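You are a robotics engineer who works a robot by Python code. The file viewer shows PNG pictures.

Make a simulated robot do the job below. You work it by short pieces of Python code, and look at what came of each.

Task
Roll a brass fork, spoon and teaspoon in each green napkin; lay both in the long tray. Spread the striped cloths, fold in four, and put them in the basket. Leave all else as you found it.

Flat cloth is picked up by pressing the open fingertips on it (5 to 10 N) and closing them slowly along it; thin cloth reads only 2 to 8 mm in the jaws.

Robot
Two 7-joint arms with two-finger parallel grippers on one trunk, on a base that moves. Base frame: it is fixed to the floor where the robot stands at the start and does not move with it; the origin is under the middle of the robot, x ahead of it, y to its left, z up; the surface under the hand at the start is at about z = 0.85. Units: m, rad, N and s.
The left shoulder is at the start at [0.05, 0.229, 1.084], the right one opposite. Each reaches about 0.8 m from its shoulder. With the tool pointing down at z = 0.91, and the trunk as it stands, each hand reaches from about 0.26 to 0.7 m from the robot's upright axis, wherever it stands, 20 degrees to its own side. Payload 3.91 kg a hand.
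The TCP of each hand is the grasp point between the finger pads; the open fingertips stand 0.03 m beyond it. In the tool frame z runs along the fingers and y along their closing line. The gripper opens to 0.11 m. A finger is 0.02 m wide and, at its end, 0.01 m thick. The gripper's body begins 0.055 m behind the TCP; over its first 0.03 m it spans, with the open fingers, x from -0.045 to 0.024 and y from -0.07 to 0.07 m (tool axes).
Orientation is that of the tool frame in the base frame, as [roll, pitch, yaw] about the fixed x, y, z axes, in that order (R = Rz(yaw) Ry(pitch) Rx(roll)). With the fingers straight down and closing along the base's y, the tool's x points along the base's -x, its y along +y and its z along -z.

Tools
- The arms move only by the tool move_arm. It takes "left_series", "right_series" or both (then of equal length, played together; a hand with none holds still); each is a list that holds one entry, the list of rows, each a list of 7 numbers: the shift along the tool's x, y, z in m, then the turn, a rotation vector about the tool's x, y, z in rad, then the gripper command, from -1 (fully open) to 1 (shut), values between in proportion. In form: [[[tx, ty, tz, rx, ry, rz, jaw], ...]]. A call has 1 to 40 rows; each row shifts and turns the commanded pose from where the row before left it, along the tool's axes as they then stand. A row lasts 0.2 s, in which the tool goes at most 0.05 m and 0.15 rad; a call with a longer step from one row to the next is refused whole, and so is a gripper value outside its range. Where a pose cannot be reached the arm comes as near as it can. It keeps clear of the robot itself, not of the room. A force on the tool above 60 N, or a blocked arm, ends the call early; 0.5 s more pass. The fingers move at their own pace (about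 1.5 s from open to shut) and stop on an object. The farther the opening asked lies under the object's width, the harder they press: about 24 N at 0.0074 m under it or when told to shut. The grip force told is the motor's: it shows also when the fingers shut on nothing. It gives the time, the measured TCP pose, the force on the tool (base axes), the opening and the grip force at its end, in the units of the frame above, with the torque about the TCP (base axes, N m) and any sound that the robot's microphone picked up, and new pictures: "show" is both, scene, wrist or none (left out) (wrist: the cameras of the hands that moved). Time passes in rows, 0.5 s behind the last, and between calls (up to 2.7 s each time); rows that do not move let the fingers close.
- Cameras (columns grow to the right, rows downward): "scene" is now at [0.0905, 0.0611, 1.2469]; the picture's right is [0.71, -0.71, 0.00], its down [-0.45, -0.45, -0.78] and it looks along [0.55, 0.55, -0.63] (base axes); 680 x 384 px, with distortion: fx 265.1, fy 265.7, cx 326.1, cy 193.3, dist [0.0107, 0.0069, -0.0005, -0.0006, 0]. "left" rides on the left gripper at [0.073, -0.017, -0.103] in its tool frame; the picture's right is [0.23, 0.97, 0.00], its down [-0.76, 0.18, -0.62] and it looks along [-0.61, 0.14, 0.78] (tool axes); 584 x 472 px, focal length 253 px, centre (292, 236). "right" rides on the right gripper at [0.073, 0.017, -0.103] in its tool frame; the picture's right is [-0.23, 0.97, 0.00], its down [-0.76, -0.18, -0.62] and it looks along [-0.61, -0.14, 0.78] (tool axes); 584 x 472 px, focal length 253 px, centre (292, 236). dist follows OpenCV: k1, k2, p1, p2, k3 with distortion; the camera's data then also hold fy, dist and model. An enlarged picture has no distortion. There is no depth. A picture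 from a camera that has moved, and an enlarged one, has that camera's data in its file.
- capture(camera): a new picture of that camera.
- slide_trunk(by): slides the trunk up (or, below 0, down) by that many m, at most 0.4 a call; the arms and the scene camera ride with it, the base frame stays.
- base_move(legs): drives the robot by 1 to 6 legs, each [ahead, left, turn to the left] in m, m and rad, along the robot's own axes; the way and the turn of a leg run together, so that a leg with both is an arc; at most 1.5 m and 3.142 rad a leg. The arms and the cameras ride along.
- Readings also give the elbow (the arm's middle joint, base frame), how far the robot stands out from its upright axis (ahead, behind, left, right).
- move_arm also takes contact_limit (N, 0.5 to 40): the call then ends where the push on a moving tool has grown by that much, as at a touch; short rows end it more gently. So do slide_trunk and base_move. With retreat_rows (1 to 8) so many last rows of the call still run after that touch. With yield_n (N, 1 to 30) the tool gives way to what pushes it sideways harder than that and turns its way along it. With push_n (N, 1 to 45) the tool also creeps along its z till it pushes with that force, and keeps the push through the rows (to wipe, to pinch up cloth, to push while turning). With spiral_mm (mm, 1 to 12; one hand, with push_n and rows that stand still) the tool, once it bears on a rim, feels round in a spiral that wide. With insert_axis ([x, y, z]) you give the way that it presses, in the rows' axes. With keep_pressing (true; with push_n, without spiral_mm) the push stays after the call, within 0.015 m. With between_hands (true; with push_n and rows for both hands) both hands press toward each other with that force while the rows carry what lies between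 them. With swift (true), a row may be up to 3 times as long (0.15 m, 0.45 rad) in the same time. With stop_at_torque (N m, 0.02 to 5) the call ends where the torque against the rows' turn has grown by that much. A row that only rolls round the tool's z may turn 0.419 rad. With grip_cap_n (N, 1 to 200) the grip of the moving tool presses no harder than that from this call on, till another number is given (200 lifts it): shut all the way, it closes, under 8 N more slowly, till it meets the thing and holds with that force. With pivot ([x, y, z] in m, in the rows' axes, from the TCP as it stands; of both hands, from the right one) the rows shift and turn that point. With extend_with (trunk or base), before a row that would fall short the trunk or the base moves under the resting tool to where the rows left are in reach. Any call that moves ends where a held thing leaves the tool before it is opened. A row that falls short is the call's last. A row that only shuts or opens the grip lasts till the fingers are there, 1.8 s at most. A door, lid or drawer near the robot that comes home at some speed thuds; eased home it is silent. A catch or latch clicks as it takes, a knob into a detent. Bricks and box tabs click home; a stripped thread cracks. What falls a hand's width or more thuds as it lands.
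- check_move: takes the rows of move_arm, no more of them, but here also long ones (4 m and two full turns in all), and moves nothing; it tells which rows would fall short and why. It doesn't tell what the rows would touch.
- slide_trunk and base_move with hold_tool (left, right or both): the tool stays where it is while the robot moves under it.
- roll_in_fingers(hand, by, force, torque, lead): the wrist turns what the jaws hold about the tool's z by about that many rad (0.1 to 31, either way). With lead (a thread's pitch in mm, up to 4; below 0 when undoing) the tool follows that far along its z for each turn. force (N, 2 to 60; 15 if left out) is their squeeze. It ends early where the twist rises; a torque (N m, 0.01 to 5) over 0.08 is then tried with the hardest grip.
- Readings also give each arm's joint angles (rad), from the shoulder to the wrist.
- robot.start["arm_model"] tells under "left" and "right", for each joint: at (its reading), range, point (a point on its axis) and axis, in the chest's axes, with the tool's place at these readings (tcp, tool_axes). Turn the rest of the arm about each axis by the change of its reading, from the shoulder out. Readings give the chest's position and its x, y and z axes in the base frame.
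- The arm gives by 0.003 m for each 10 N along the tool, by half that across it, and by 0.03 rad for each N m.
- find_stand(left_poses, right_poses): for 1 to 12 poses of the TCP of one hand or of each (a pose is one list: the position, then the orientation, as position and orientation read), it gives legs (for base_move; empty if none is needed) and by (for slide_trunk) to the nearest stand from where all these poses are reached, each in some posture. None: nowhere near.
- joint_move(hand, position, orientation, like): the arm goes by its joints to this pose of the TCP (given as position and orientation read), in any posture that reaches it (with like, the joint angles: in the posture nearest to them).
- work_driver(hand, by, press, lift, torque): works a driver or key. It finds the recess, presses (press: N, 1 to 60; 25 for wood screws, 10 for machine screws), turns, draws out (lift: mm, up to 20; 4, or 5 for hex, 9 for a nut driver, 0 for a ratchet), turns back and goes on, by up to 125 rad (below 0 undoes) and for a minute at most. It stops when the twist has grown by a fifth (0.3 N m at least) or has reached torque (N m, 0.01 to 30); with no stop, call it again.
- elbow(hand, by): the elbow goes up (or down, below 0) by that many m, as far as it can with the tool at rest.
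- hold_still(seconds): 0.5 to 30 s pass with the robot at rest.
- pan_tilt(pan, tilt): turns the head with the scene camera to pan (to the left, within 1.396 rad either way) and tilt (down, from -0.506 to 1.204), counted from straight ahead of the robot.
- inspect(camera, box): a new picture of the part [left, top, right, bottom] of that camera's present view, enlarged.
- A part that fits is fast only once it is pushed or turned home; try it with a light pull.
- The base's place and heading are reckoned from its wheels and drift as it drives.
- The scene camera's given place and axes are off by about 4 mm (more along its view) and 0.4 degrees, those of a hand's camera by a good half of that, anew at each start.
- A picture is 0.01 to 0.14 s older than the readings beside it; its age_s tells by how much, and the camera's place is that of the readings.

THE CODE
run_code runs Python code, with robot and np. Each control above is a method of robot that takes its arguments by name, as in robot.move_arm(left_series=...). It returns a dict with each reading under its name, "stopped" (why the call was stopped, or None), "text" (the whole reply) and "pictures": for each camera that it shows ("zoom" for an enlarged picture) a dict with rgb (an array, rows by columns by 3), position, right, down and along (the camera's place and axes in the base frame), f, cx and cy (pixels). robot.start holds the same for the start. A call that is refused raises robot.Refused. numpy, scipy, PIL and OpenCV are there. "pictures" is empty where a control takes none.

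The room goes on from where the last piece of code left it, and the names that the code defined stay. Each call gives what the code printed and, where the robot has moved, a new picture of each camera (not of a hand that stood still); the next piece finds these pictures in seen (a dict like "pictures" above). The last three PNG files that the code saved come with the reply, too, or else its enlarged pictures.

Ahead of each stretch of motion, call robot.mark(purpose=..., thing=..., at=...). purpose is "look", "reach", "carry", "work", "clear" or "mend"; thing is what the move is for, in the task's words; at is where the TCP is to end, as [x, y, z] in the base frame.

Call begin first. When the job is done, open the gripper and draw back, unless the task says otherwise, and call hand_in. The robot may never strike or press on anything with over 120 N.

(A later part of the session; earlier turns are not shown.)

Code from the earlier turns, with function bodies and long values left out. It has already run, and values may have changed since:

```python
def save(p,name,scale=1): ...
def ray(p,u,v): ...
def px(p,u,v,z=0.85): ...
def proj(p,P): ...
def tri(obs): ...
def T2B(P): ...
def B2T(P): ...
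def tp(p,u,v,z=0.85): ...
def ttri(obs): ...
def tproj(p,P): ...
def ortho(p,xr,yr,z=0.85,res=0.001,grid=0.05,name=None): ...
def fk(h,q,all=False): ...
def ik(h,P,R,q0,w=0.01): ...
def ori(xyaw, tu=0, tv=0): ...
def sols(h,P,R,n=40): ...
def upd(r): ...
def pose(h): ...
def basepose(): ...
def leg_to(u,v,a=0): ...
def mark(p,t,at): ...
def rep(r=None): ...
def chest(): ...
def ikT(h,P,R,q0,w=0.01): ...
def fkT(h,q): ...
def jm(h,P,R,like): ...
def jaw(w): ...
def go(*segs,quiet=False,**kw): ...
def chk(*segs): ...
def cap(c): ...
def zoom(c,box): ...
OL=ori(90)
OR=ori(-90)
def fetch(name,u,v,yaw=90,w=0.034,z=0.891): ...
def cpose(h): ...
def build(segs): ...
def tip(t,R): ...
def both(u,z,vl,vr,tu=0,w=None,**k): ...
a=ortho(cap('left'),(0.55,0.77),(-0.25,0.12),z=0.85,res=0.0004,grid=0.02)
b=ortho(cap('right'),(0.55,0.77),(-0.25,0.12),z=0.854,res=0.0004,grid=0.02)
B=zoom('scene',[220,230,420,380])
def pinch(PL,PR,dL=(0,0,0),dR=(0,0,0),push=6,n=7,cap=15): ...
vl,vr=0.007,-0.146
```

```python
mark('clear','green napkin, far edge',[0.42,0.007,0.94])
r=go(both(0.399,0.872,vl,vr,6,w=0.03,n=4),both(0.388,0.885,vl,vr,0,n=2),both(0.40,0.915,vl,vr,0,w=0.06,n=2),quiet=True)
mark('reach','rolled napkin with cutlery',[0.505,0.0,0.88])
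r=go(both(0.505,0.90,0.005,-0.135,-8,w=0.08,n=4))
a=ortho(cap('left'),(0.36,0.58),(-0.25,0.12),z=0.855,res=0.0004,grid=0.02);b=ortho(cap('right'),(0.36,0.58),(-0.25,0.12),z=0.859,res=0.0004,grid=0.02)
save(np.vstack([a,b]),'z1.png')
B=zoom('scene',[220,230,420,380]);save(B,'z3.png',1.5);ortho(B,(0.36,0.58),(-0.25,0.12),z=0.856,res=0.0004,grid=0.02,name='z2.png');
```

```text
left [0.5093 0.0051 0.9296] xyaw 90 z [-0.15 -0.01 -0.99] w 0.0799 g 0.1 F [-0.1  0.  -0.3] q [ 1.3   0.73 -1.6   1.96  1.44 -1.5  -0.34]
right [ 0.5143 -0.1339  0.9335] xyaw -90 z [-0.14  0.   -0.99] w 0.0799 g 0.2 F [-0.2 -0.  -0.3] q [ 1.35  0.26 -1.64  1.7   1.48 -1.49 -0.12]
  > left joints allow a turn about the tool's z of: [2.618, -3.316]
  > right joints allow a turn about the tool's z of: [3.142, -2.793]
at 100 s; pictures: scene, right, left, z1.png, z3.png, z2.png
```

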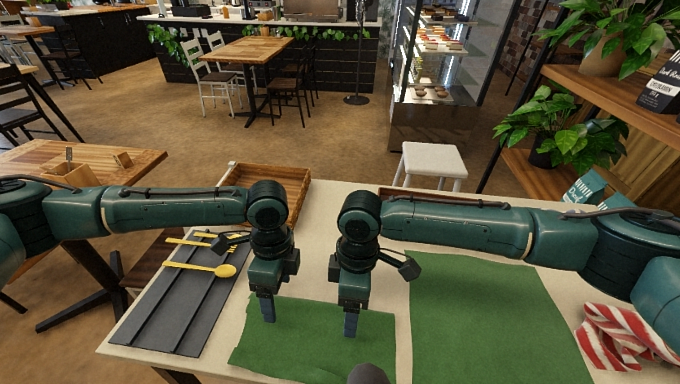

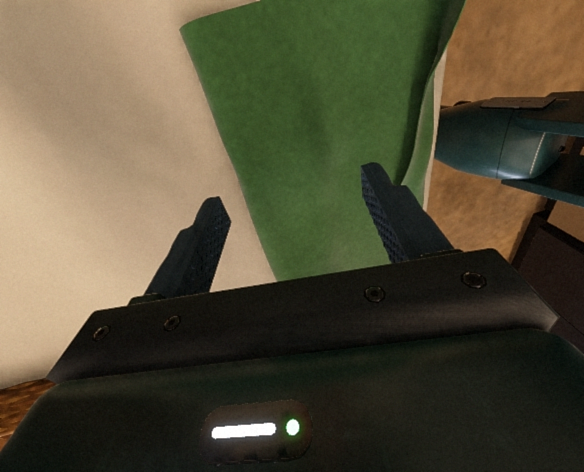

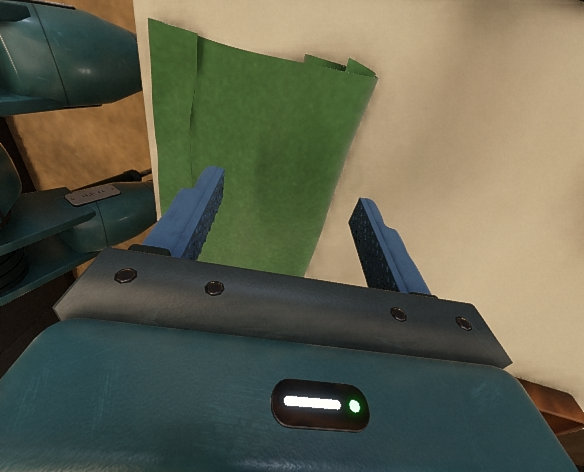

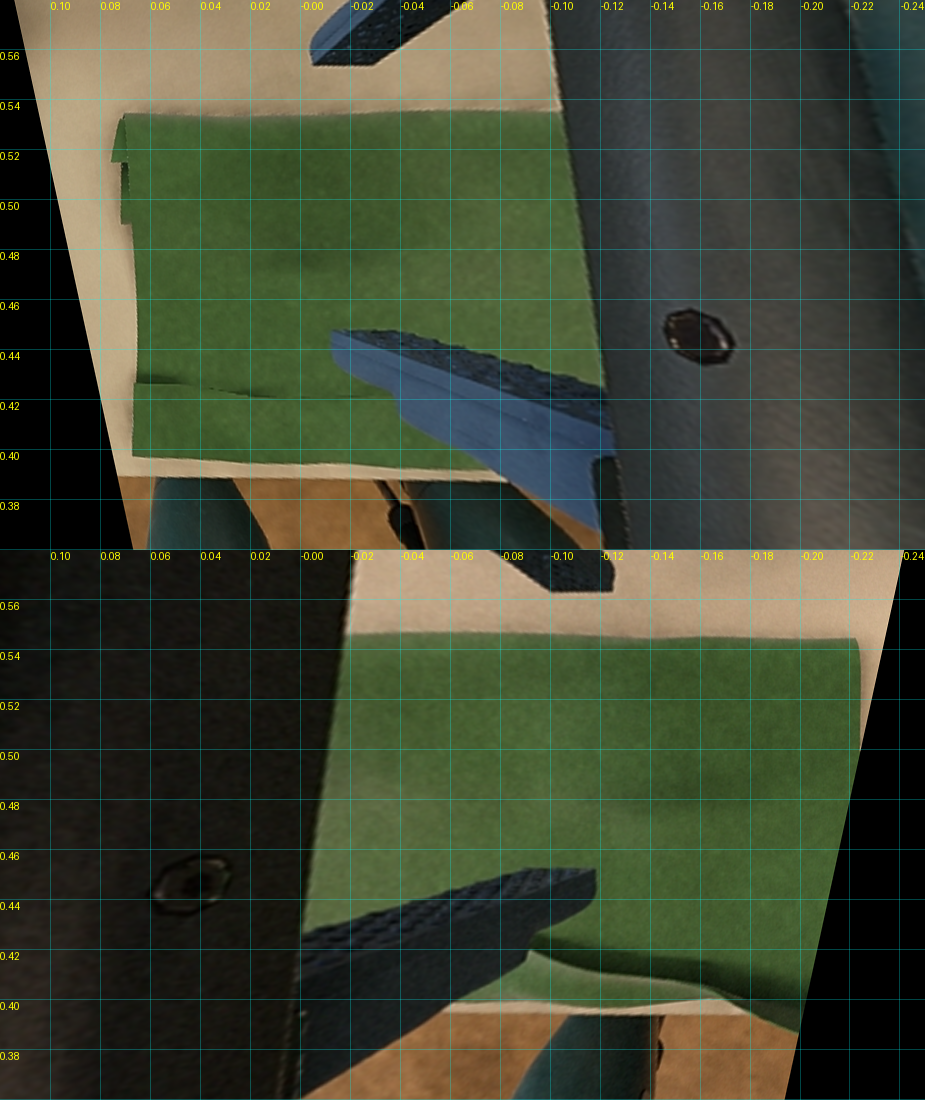

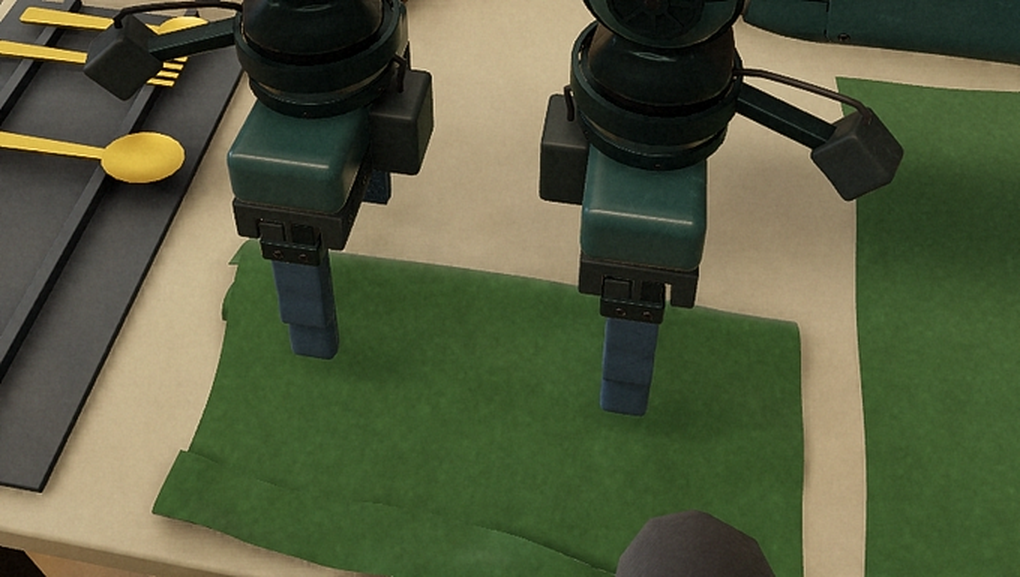

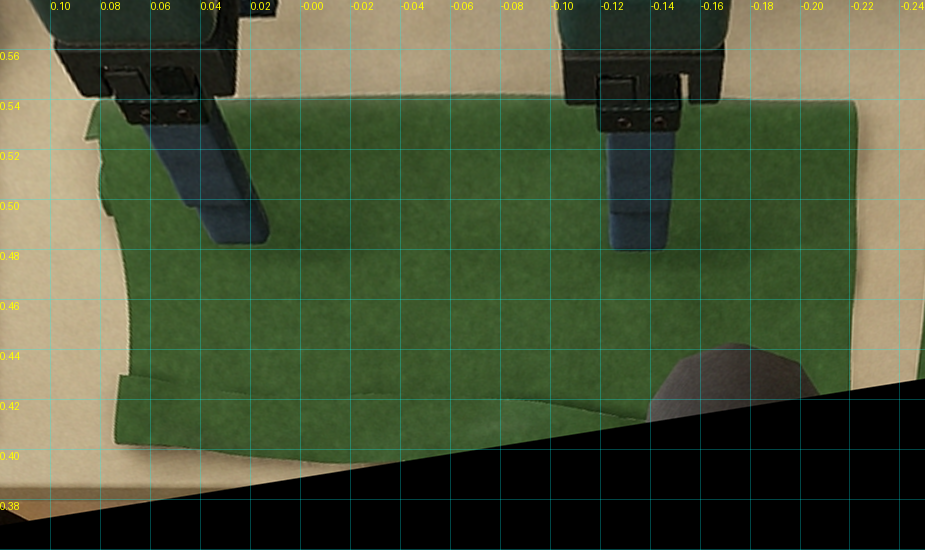

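```python
r=go(dict(L=((0.5085,-0.006,0.895),OL,0.07),R=((0.515,-0.136,0.899),OR,0.076),n=3),dict(L=((0.5085,-0.006,0.8803),),R=((0.515,-0.136,0.8853),),n=4))
r=go(dict(L=((0.502,-0.006,0.8803),None,0.02),R=((0.508,-0.136,0.8853),None,0.02),n=8,ramp=True),dict(L=(None,None,0.0),R=(None,None,0.0),n=4),grip_cap_n=8)
save(zoom('left',[120,0,480,300]),'z1.png',1.5);save(zoom('right',[100,0,460,300]),'z2.png',1.5);save(zoom('scene',[220,230,420,380]),'z3.png',1.5)
```

```text
left [ 0.5079 -0.0062  0.8798] xyaw 90 z [ 0.    0.01 -1.  ] w 0.0699 g 0.1 F [-0.   0.2  0. ] q [ 1.21  0.69 -1.68  1.98  1.17 -1.39 -0.24]
right [ 0.5157 -0.1371  0.8852] xyaw -90 z [-0. -0. -1.] w 0.0759 g 0.0 F [-0.1 -0.1 -0.1] q [ 1.3   0.26 -1.75  1.73  1.27 -1.38 -0.04]
  > left joints allow a turn about the tool's z of: [2.793, -3.665]
  > right joints allow a turn about the tool's z of: [3.491, -2.967]
left [ 0.5023 -0.0057  0.8813] xyaw 90 z [ 0.    0.01 -1.  ] w 0.0278 g 6.8 F [-1.1 -0.   2.4] q [ 1.21  0.7  -1.67  2.    1.17 -1.4  -0.22]
right [ 0.5078 -0.1365  0.8858] xyaw -91 z [ 0. -0. -1.] w 0.0407 g 7.0 F [1.3 0.3 0. ] q [ 1.3   0.26 -1.75  1.76  1.26 -1.39 -0.  ]
  > left joints allow a turn about the tool's z of: [2.793, -3.665]
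  > right joints allow a turn about the tool's z of: [3.491, -2.967]
at 106 s; pictures: scene, right, left, z1.png, z2.png, z3.png
```

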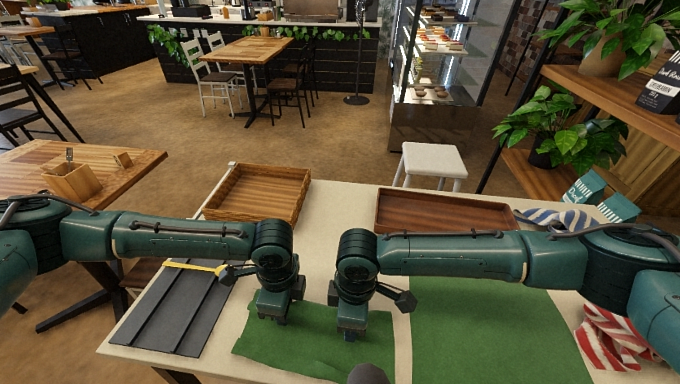

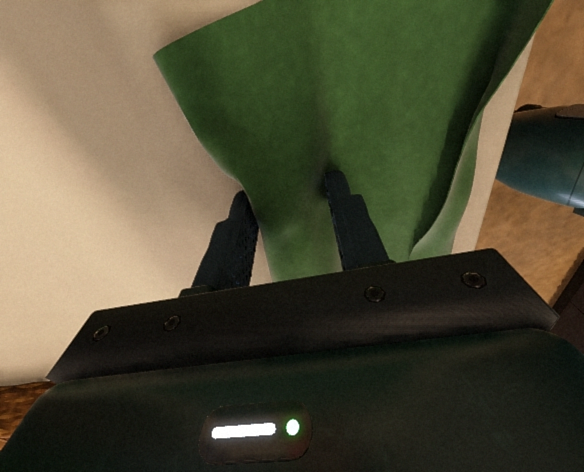

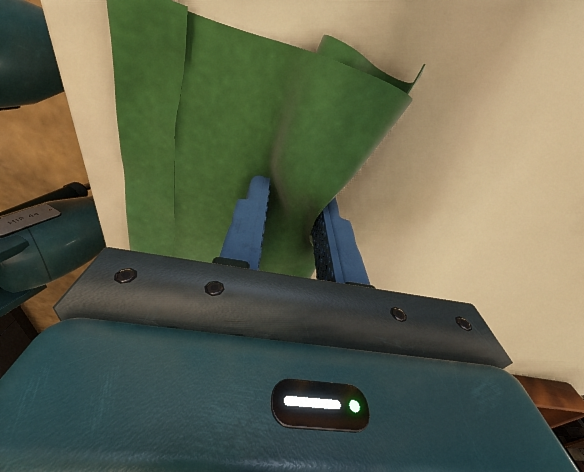

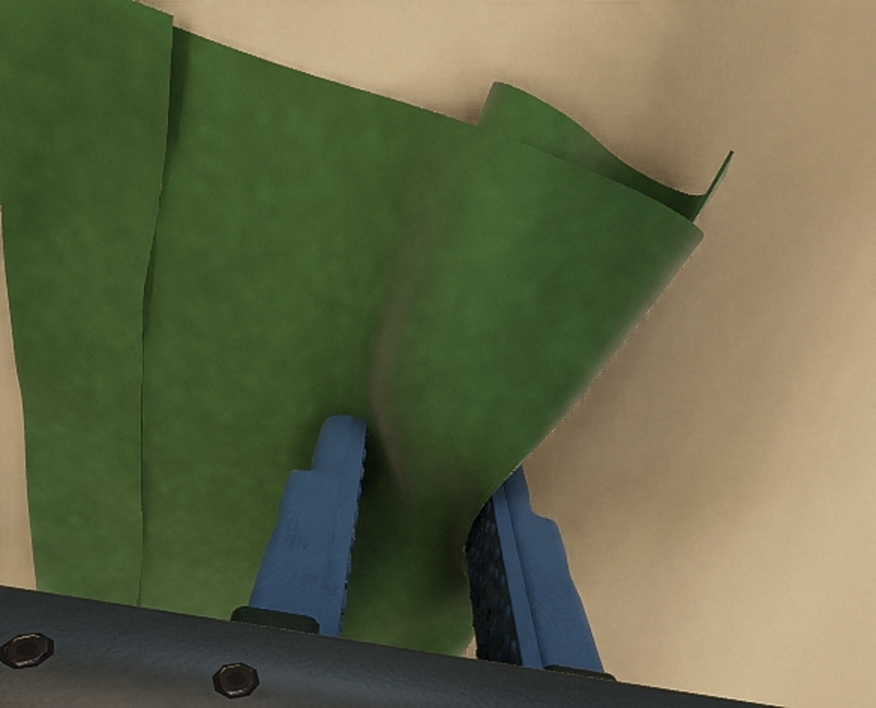

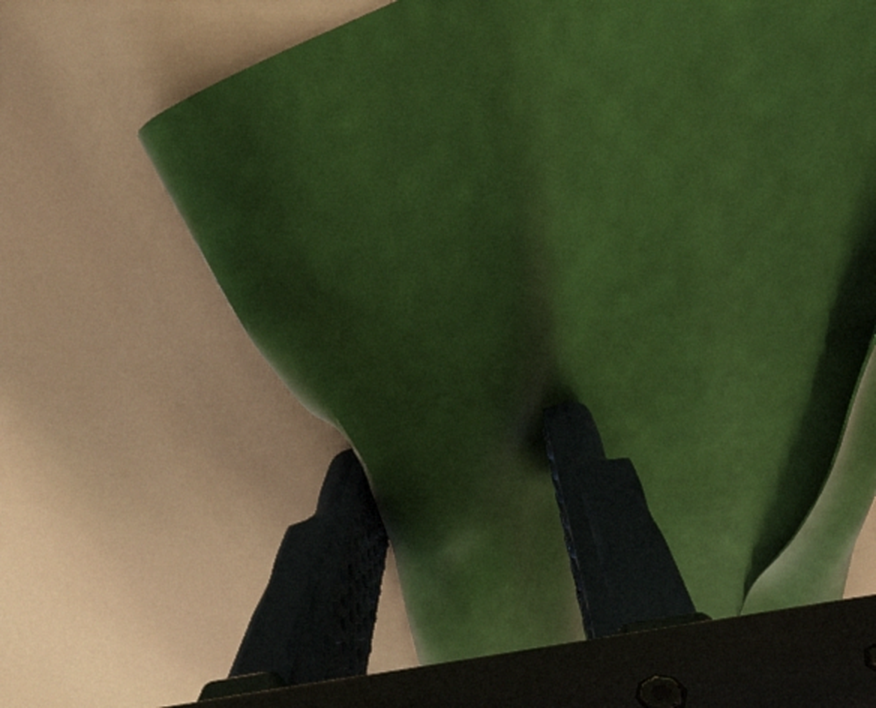

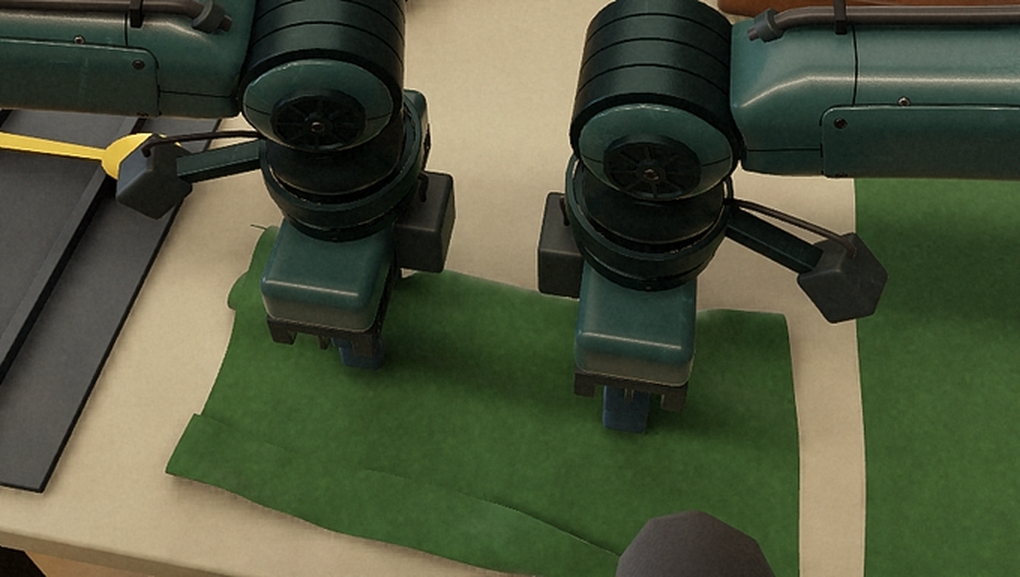

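```python
PL0,_=cpose('left');PR0,_=cpose('right')
def rel(du,dz,dv=0,tu=0,w=(None,None),**k):
    Rl,Rr=ori(90,tu),ori(-90,tu);d=np.array([du,dv,dz-0.03])
    return dict(L=(tip(PL0+d,Rl),Rl,w[0]),R=(tip(PR0+d,Rr),Rr,w[1]),**k)
mark('work','rolled napkin with cutlery',PL0+[0.17,0,0.13])
r=go(rel(0.003,0.012,n=2),rel(0.015,0.035,n=2))
save(zoom('left',[120,0,480,300]),'z1.png',1.5);save(zoom('right',[100,0,460,300]),'z2.png',1.5);save(zoom('scene',[220,230,420,380]),'z3.png',1.5)
```

```text
STOPPED: stopped in row 4 (right hand): the held thing left the tool; the commanded pose is now the measured one
left [ 0.5173 -0.0057  0.916 ] xyaw 90 z [ 0.01  0.   -1.  ] w 0.0129 g 0.0 F [-0.4 -0.1  0.2] q [ 1.27  0.71 -1.62  2.01  1.25 -1.45 -0.25]
right [ 0.522  -0.1364  0.9206] xyaw -90 z [ 0. -0. -1.] w 0.0278 g 0.0 F [-0.  -0.1 -0.4] q [ 1.35  0.27 -1.69  1.76  1.33 -1.44 -0.05]
  > left joints allow a turn about the tool's z of: [2.793, -3.491]
  > right joints allow a turn about the tool's z of: [3.316, -2.967]
  > stopped in row 4 (right hand): the held thing left the tool; the commanded pose is now the measured one
at 108 s; pictures: scene, right, left, z1.png, z2.png, z3.png
```

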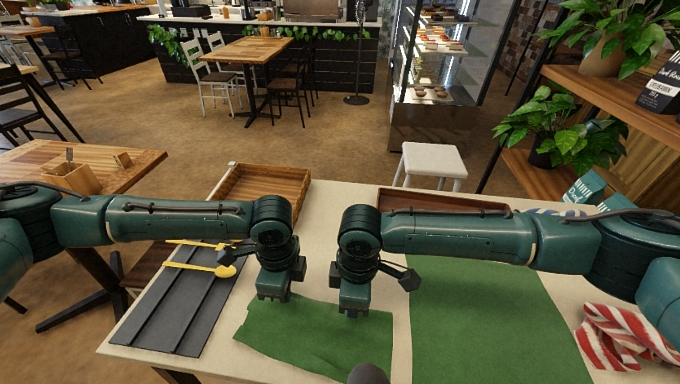

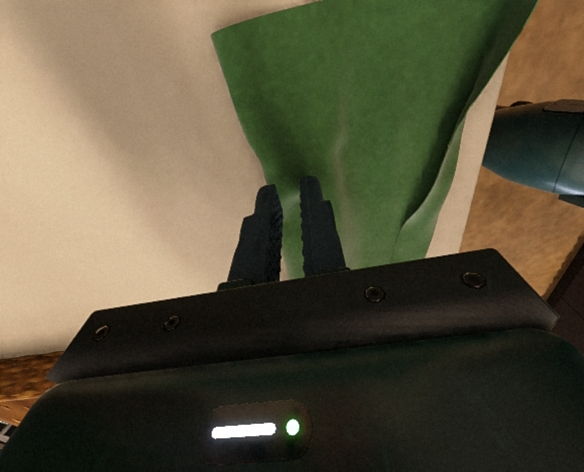

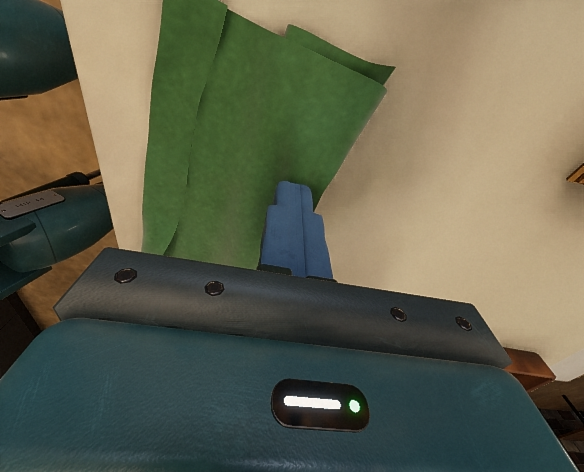

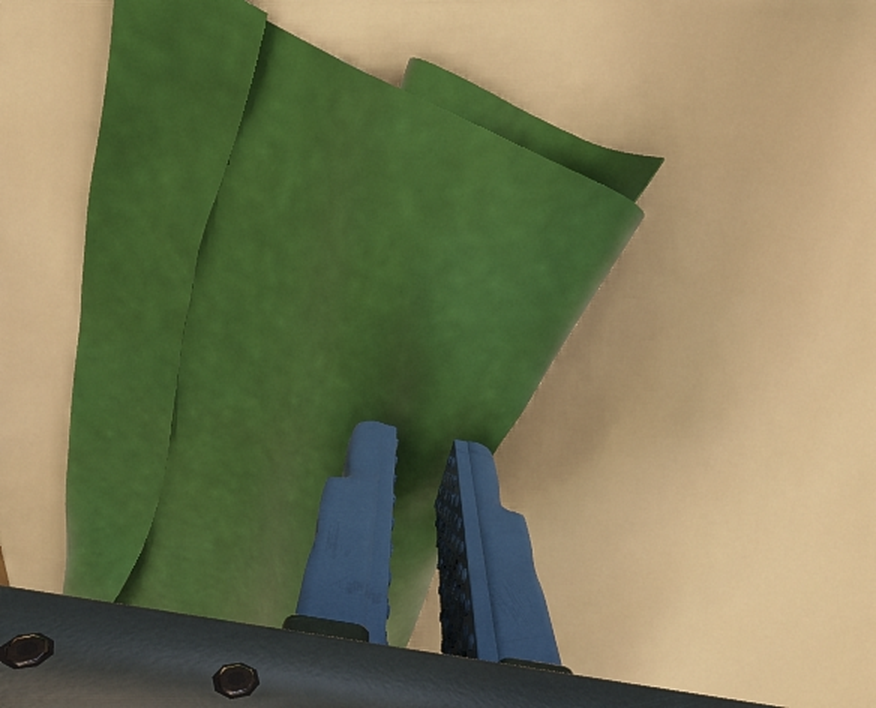

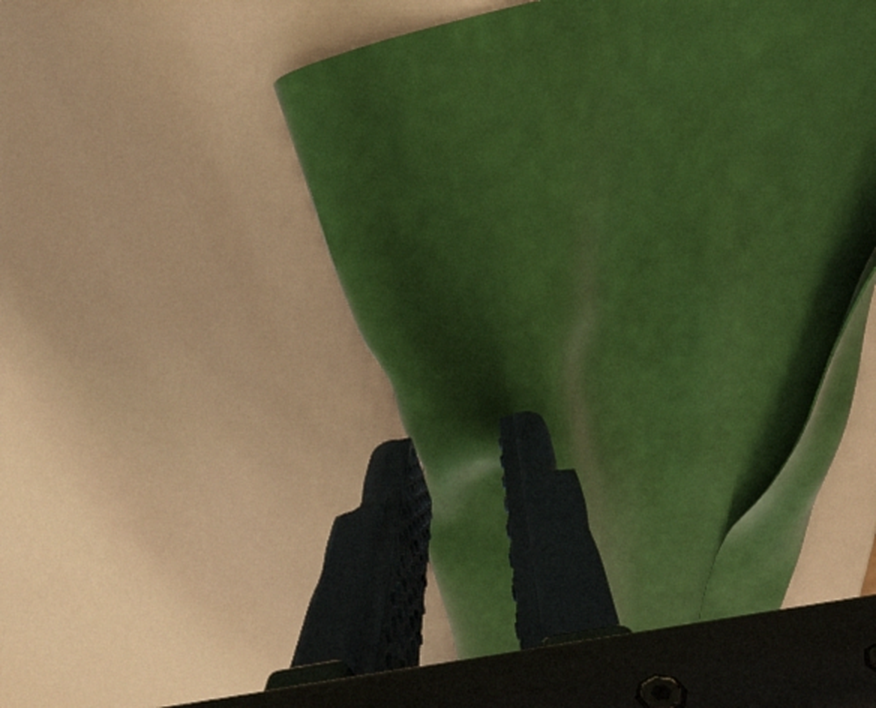

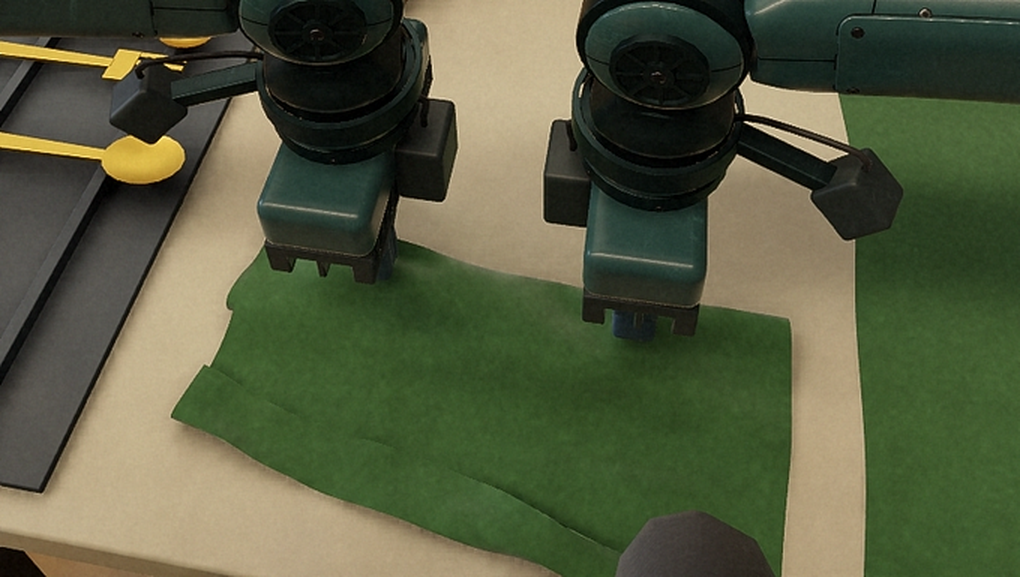

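```python
mark('mend','rolled napkin with cutlery',[0.508,0.058,0.88])
r=go(dict(L=((0.51,0.056,0.908),OL,0.075),R=((0.514,-0.194,0.912),OR,0.075),n=5))
a=ortho(cap('left'),(0.38,0.60),(-0.25,0.12),z=0.853,res=0.0004,grid=0.02);b=ortho(cap('right'),(0.38,0.60),(-0.25,0.12),z=0.857,res=0.0004,grid=0.02)
save(np.vstack([a,b]),'z1.png')
save(zoom('left',[170,100,420,280]),'z2.png',1.5);save(zoom('right',[160,100,410,280]),'z3.png',1.5)
```

```text
left [0.5094 0.0562 0.9076] xyaw 90 z [-0. -0. -1.] w 0.0751 g 0.1 F [ 0.   0.  -0.1] q [ 1.24  0.91 -1.62  2.06  1.24 -1.4  -0.39]
right [ 0.513  -0.1937  0.9123] xyaw -90 z [ 0.  0. -1.] w 0.0747 g 0.0 F [-0.4  0.3 -0.1] q [ 1.34  0.46 -1.71  1.91  1.29 -1.41 -0.08]
  > left joints allow a turn about the tool's z of: [2.618, -3.491]
  > right joints allow a turn about the tool's z of: [3.316, -2.967]
at 110 s; pictures: scene, right, left, z1.png, z2.png, z3.png
```

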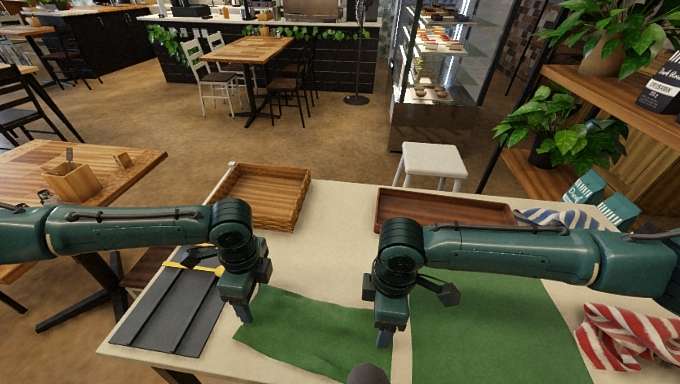

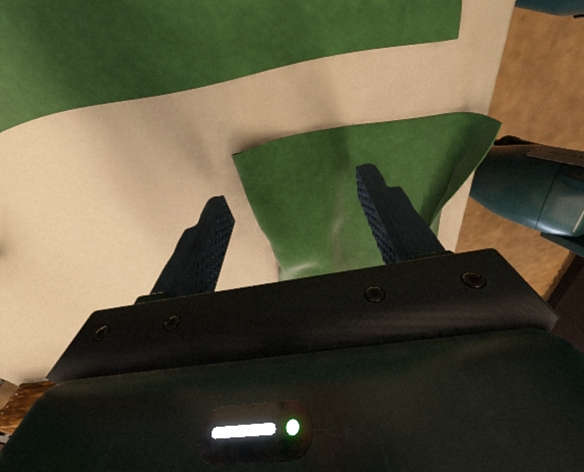

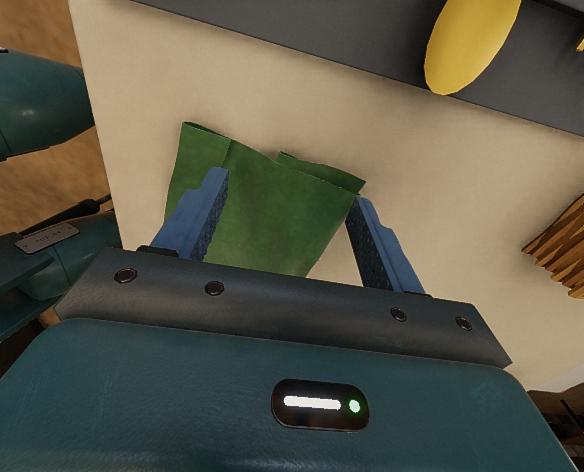

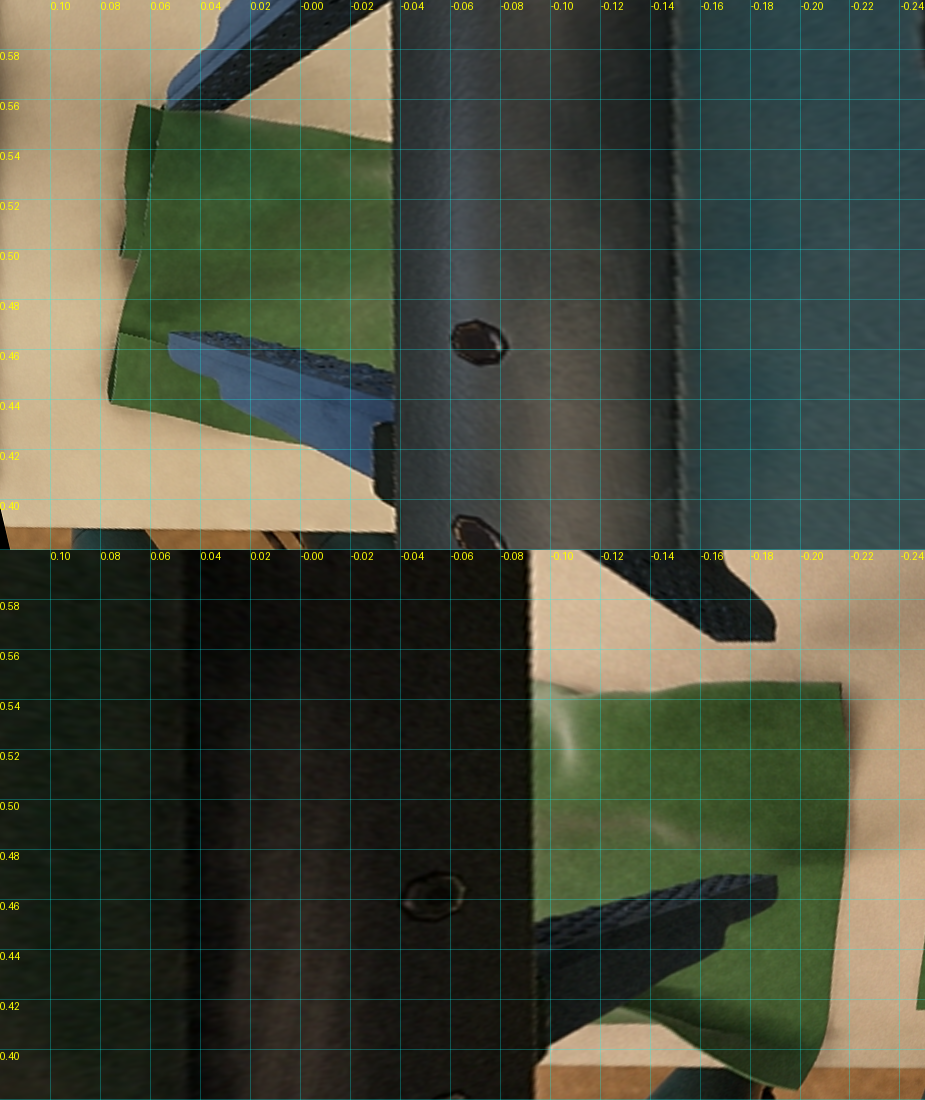

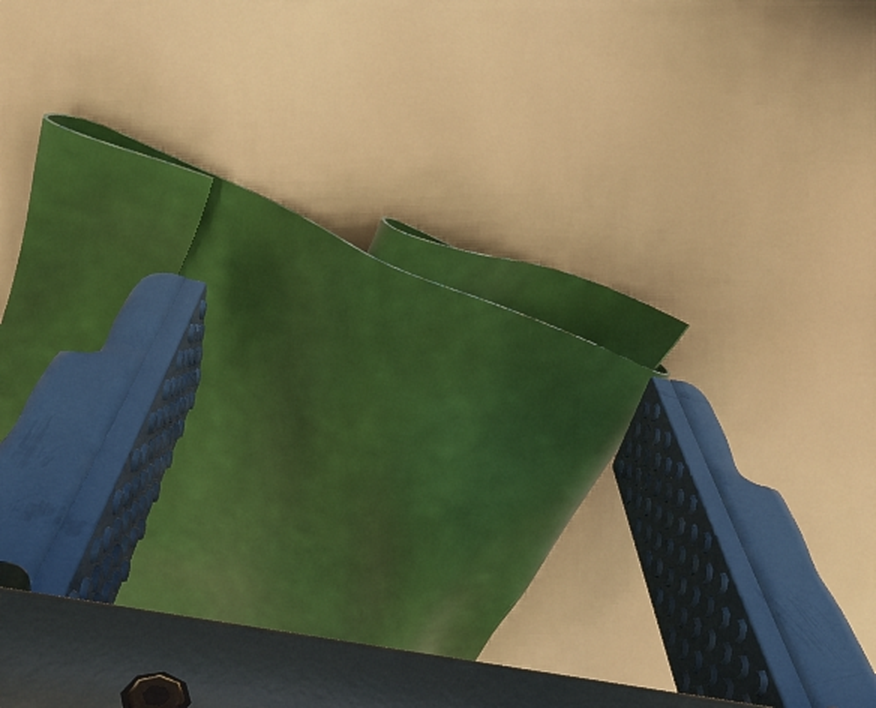

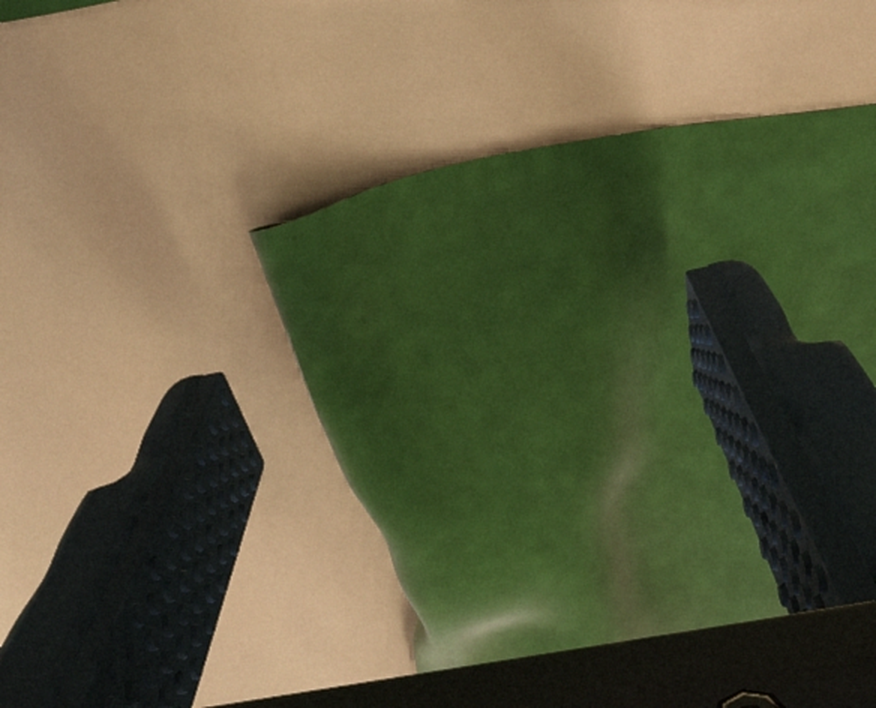

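```python
mark('reach','rolled napkin with cutlery',[0.524,0.051,0.88])
go(dict(L=((0.524,0.051,0.893),ori(86),0.08),R=((0.5135,-0.193,0.897),OR,0.084),n=3),quiet=True)
r=pinch((0.524,0.051,0.8835),(0.5135,-0.193,0.8885),(-0.010,-0.001,0),(-0.006,0.001,0),push=5,n=12,cap=20)
save(zoom('left',[170,100,420,280]),'z1.png',1.5);save(zoom('right',[160,100,410,280]),'z2.png',1.5);save(zoom('scene',[220,230,420,380]),'z3.png',1.5)
```

```text
left [0.5148 0.0511 0.879 ] xyaw 86 z [ 0.01  0.01 -1.  ] w 0.0044 g 23.5 F [0.4 3.4 4.6] q [ 1.19  0.86 -1.65  2.    1.18 -1.35 -0.45]
right [ 0.5082 -0.1928  0.885 ] xyaw -90 z [-0.  0. -1.] w 0.0059 g 20.1 F [-0.1 -3.1  4.9] q [ 1.28  0.45 -1.74  1.88  1.23 -1.38 -0.07]
  > left joints allow a turn about the tool's z of: [2.618, -4.014]
  > right joints allow a turn about the tool's z of: [3.491, -2.967]
at 119 s; pictures: scene, right, left, z1.png, z2.png, z3.png
```

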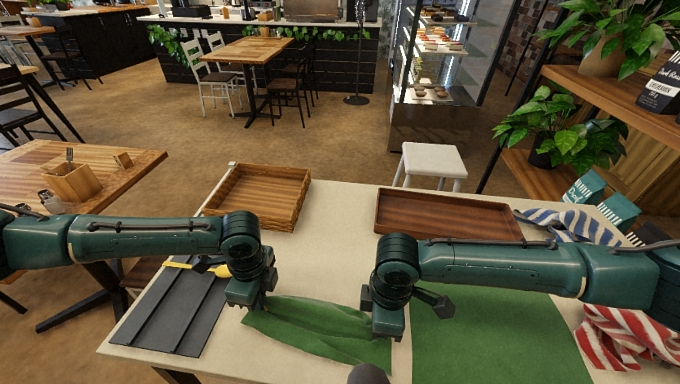

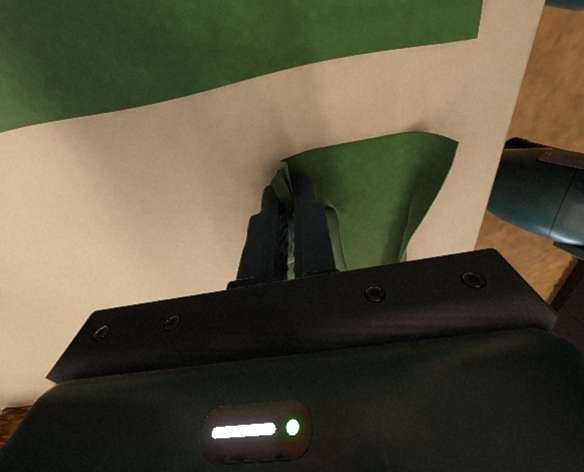

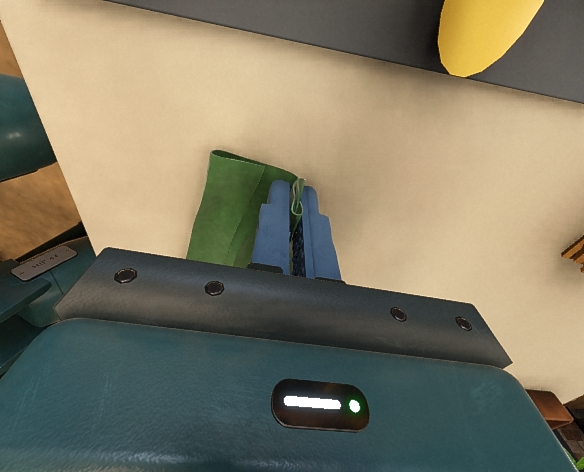

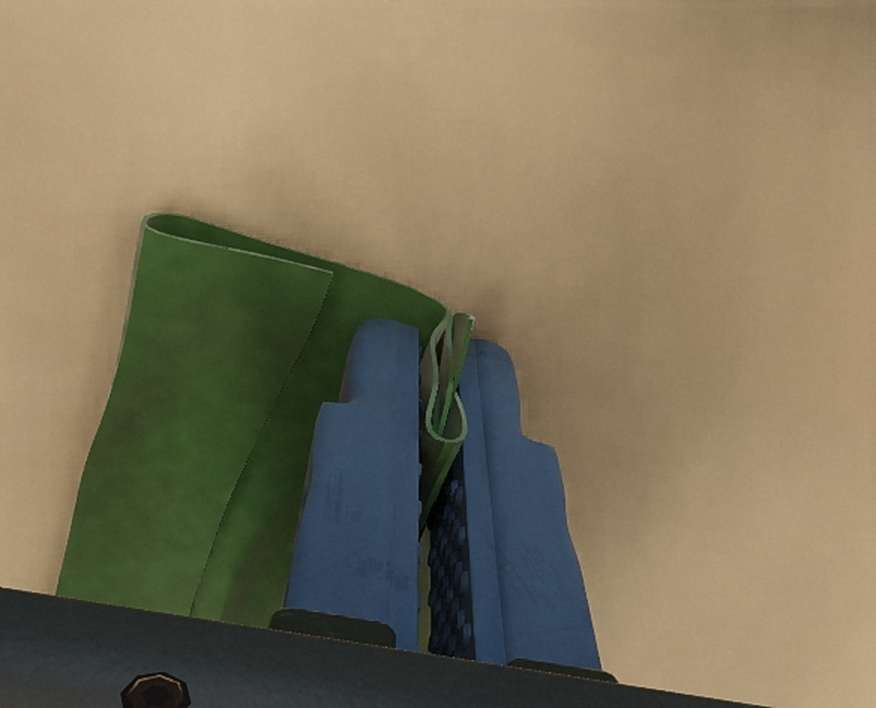

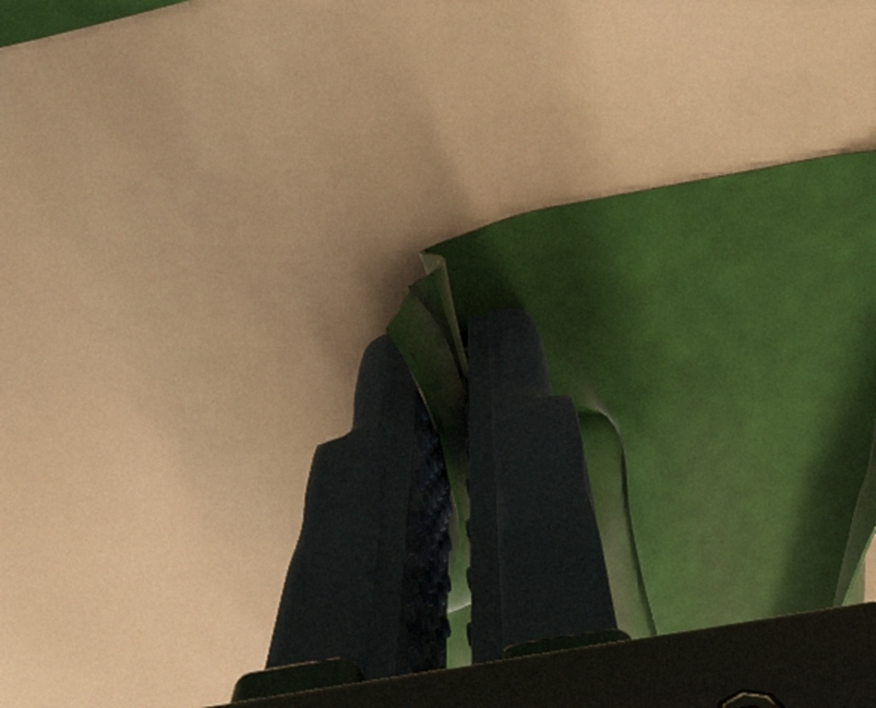

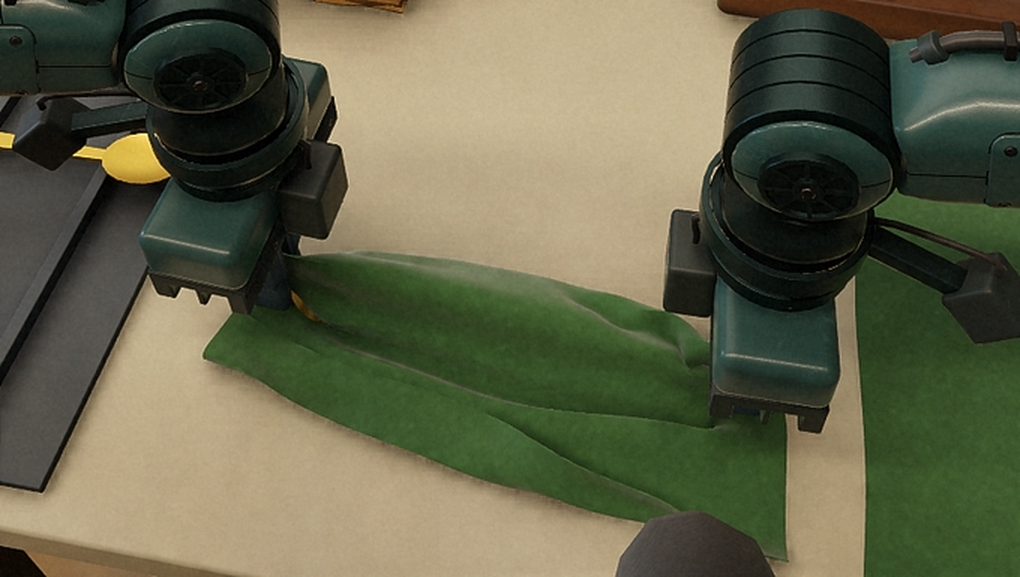

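```python
save(zoom('scene',[255,270,315,315]),'z1.png',1.5)
PL0,_=pose('left');PR0,_=pose('right');PL0=PL0+[0,0.0025,0];PR0=PR0+[0,-0.0025,0]
mark('work','rolled napkin with cutlery',PL0+[0.15,0,0.11])
r=go(rel(0.0,0.006,n=2),rel(0.008,0.03,n=3))
save(zoom('scene',[255,255,315,300]),'z2.png',1.5);save(zoom('scene',[220,230,420,380]),'z3.png',1.5)
```

```text
left [0.523  0.0533 0.9086] xyaw 90 z [-0. -0. -1.] w 0.0044 g 23.5 F [-0.  -0.9 -0.6] q [ 1.24  0.88 -1.6   2.01  1.26 -1.41 -0.42]
right [ 0.5161 -0.1947  0.9148] xyaw -90 z [-0.  0. -1.] w 0.0052 g 17.3 F [-0.1  0.8 -0.7] q [ 1.33  0.46 -1.7   1.9   1.3  -1.42 -0.09]
  > left joints allow a turn about the tool's z of: [2.618, -3.491]
  > right joints allow a turn about the tool's z of: [3.316, -2.967]
at 120 s; pictures: scene, right, left, z1.png, z2.png, z3.png
```

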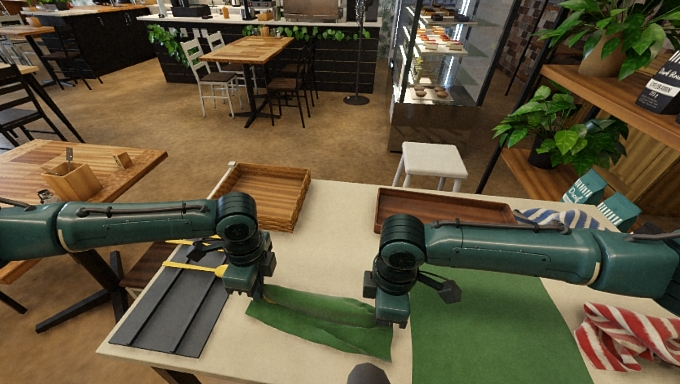

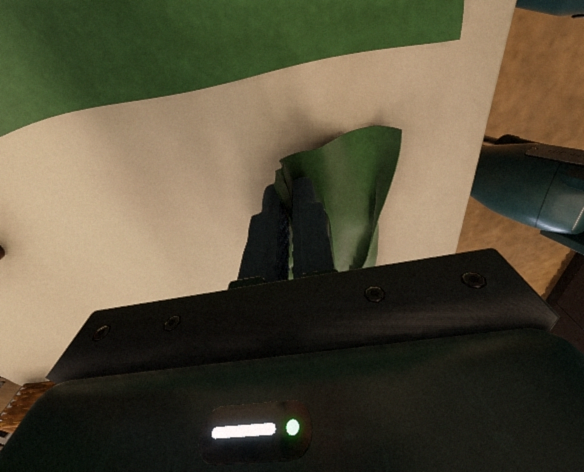

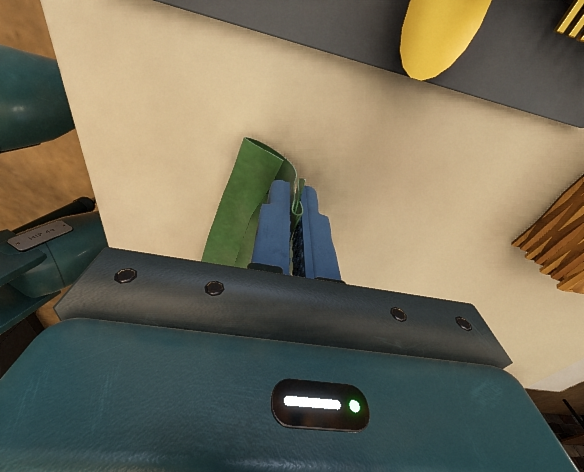

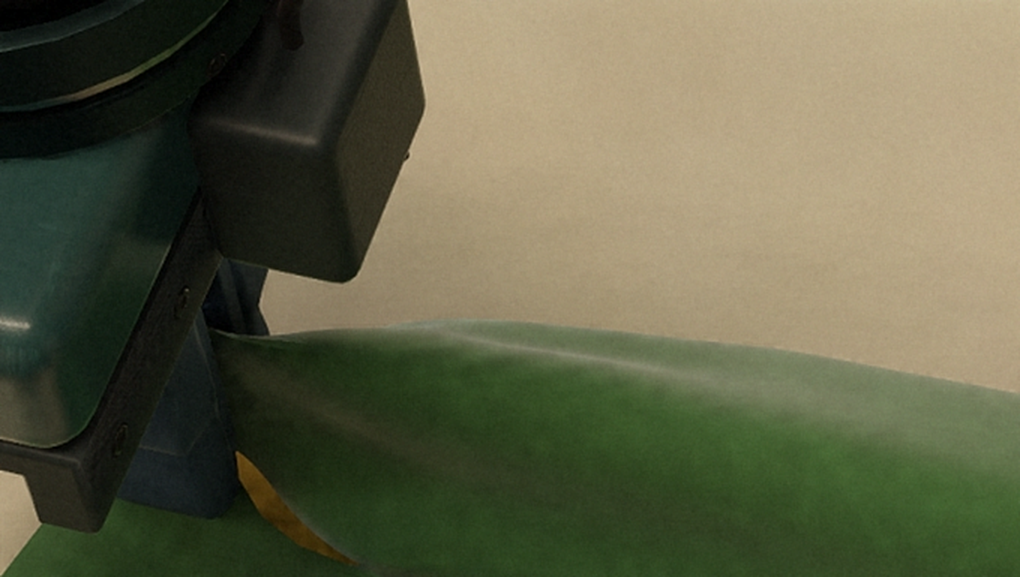

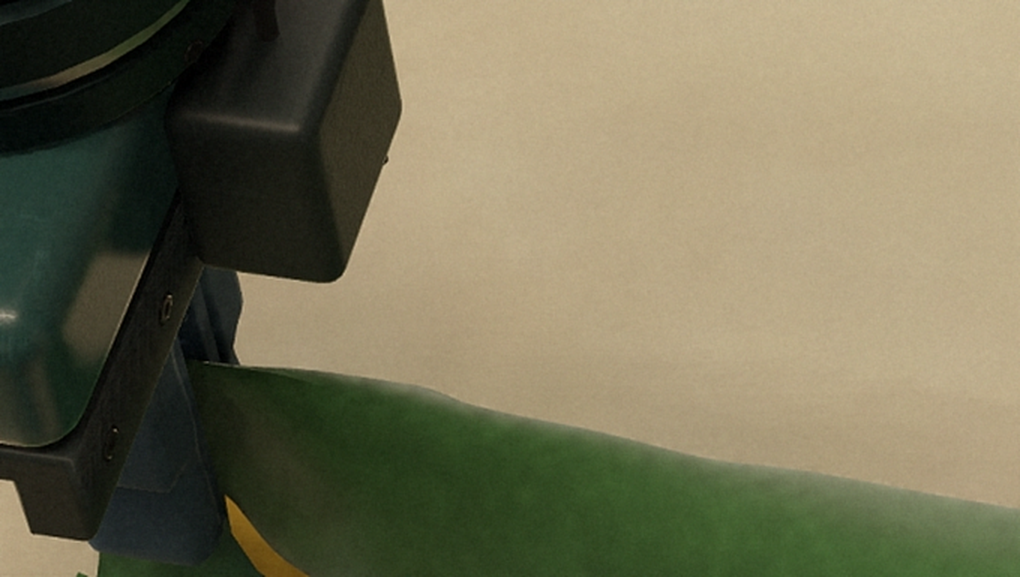

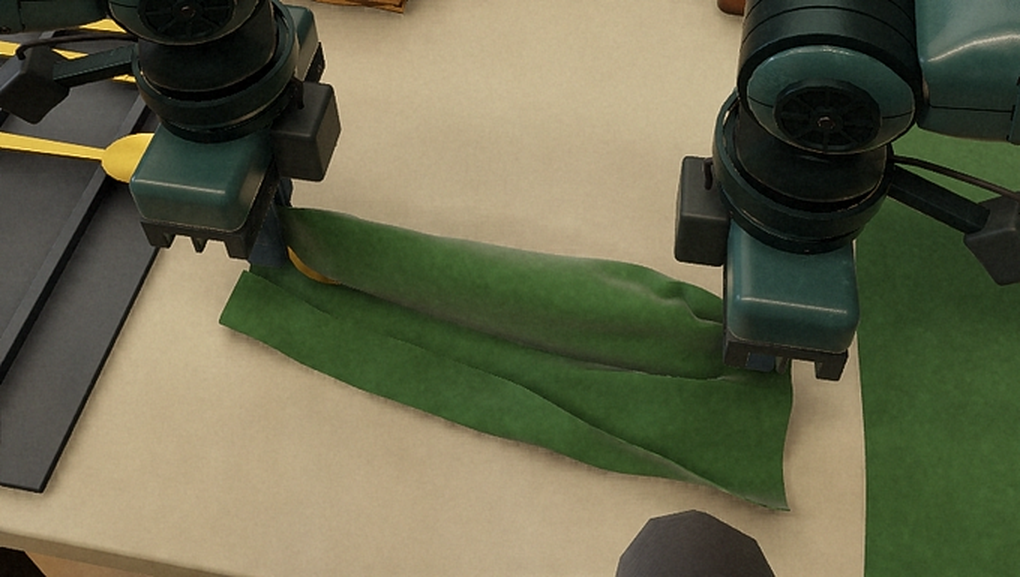

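```python
r=go(rel(0.04,0.065,n=2),rel(0.10,0.10,n=3),rel(0.13,0.105,n=2))
save(zoom('left',[170,100,420,280]),'z1.png',1.5);save(zoom('right',[160,100,410,280]),'z2.png',1.5);save(zoom('scene',[220,190,420,320]),'z3.png',1.5)
```

```text
left [0.6448 0.053  0.9843] xyaw 90 z [-0.  0. -1.] w 0.0044 g 23.0 F [-0.4 -1.  -1. ] q [ 1.41  0.68 -1.5   1.56  1.45 -1.55 -0.7 ]
right [ 0.6379 -0.1948  0.9903] xyaw -90 z [ 0.  0. -1.] w 0.0052 g 17.2 F [-0.2  0.6 -1. ] q [ 1.48  0.36 -1.58  1.47  1.49 -1.52 -0.45]
  > left joints allow a turn about the tool's z of: [2.269, -3.665]
  > right joints allow a turn about the tool's z of: [3.491, -2.443]
at 123 s; pictures: scene, right, left, z1.png, z2.png, z3.png
```

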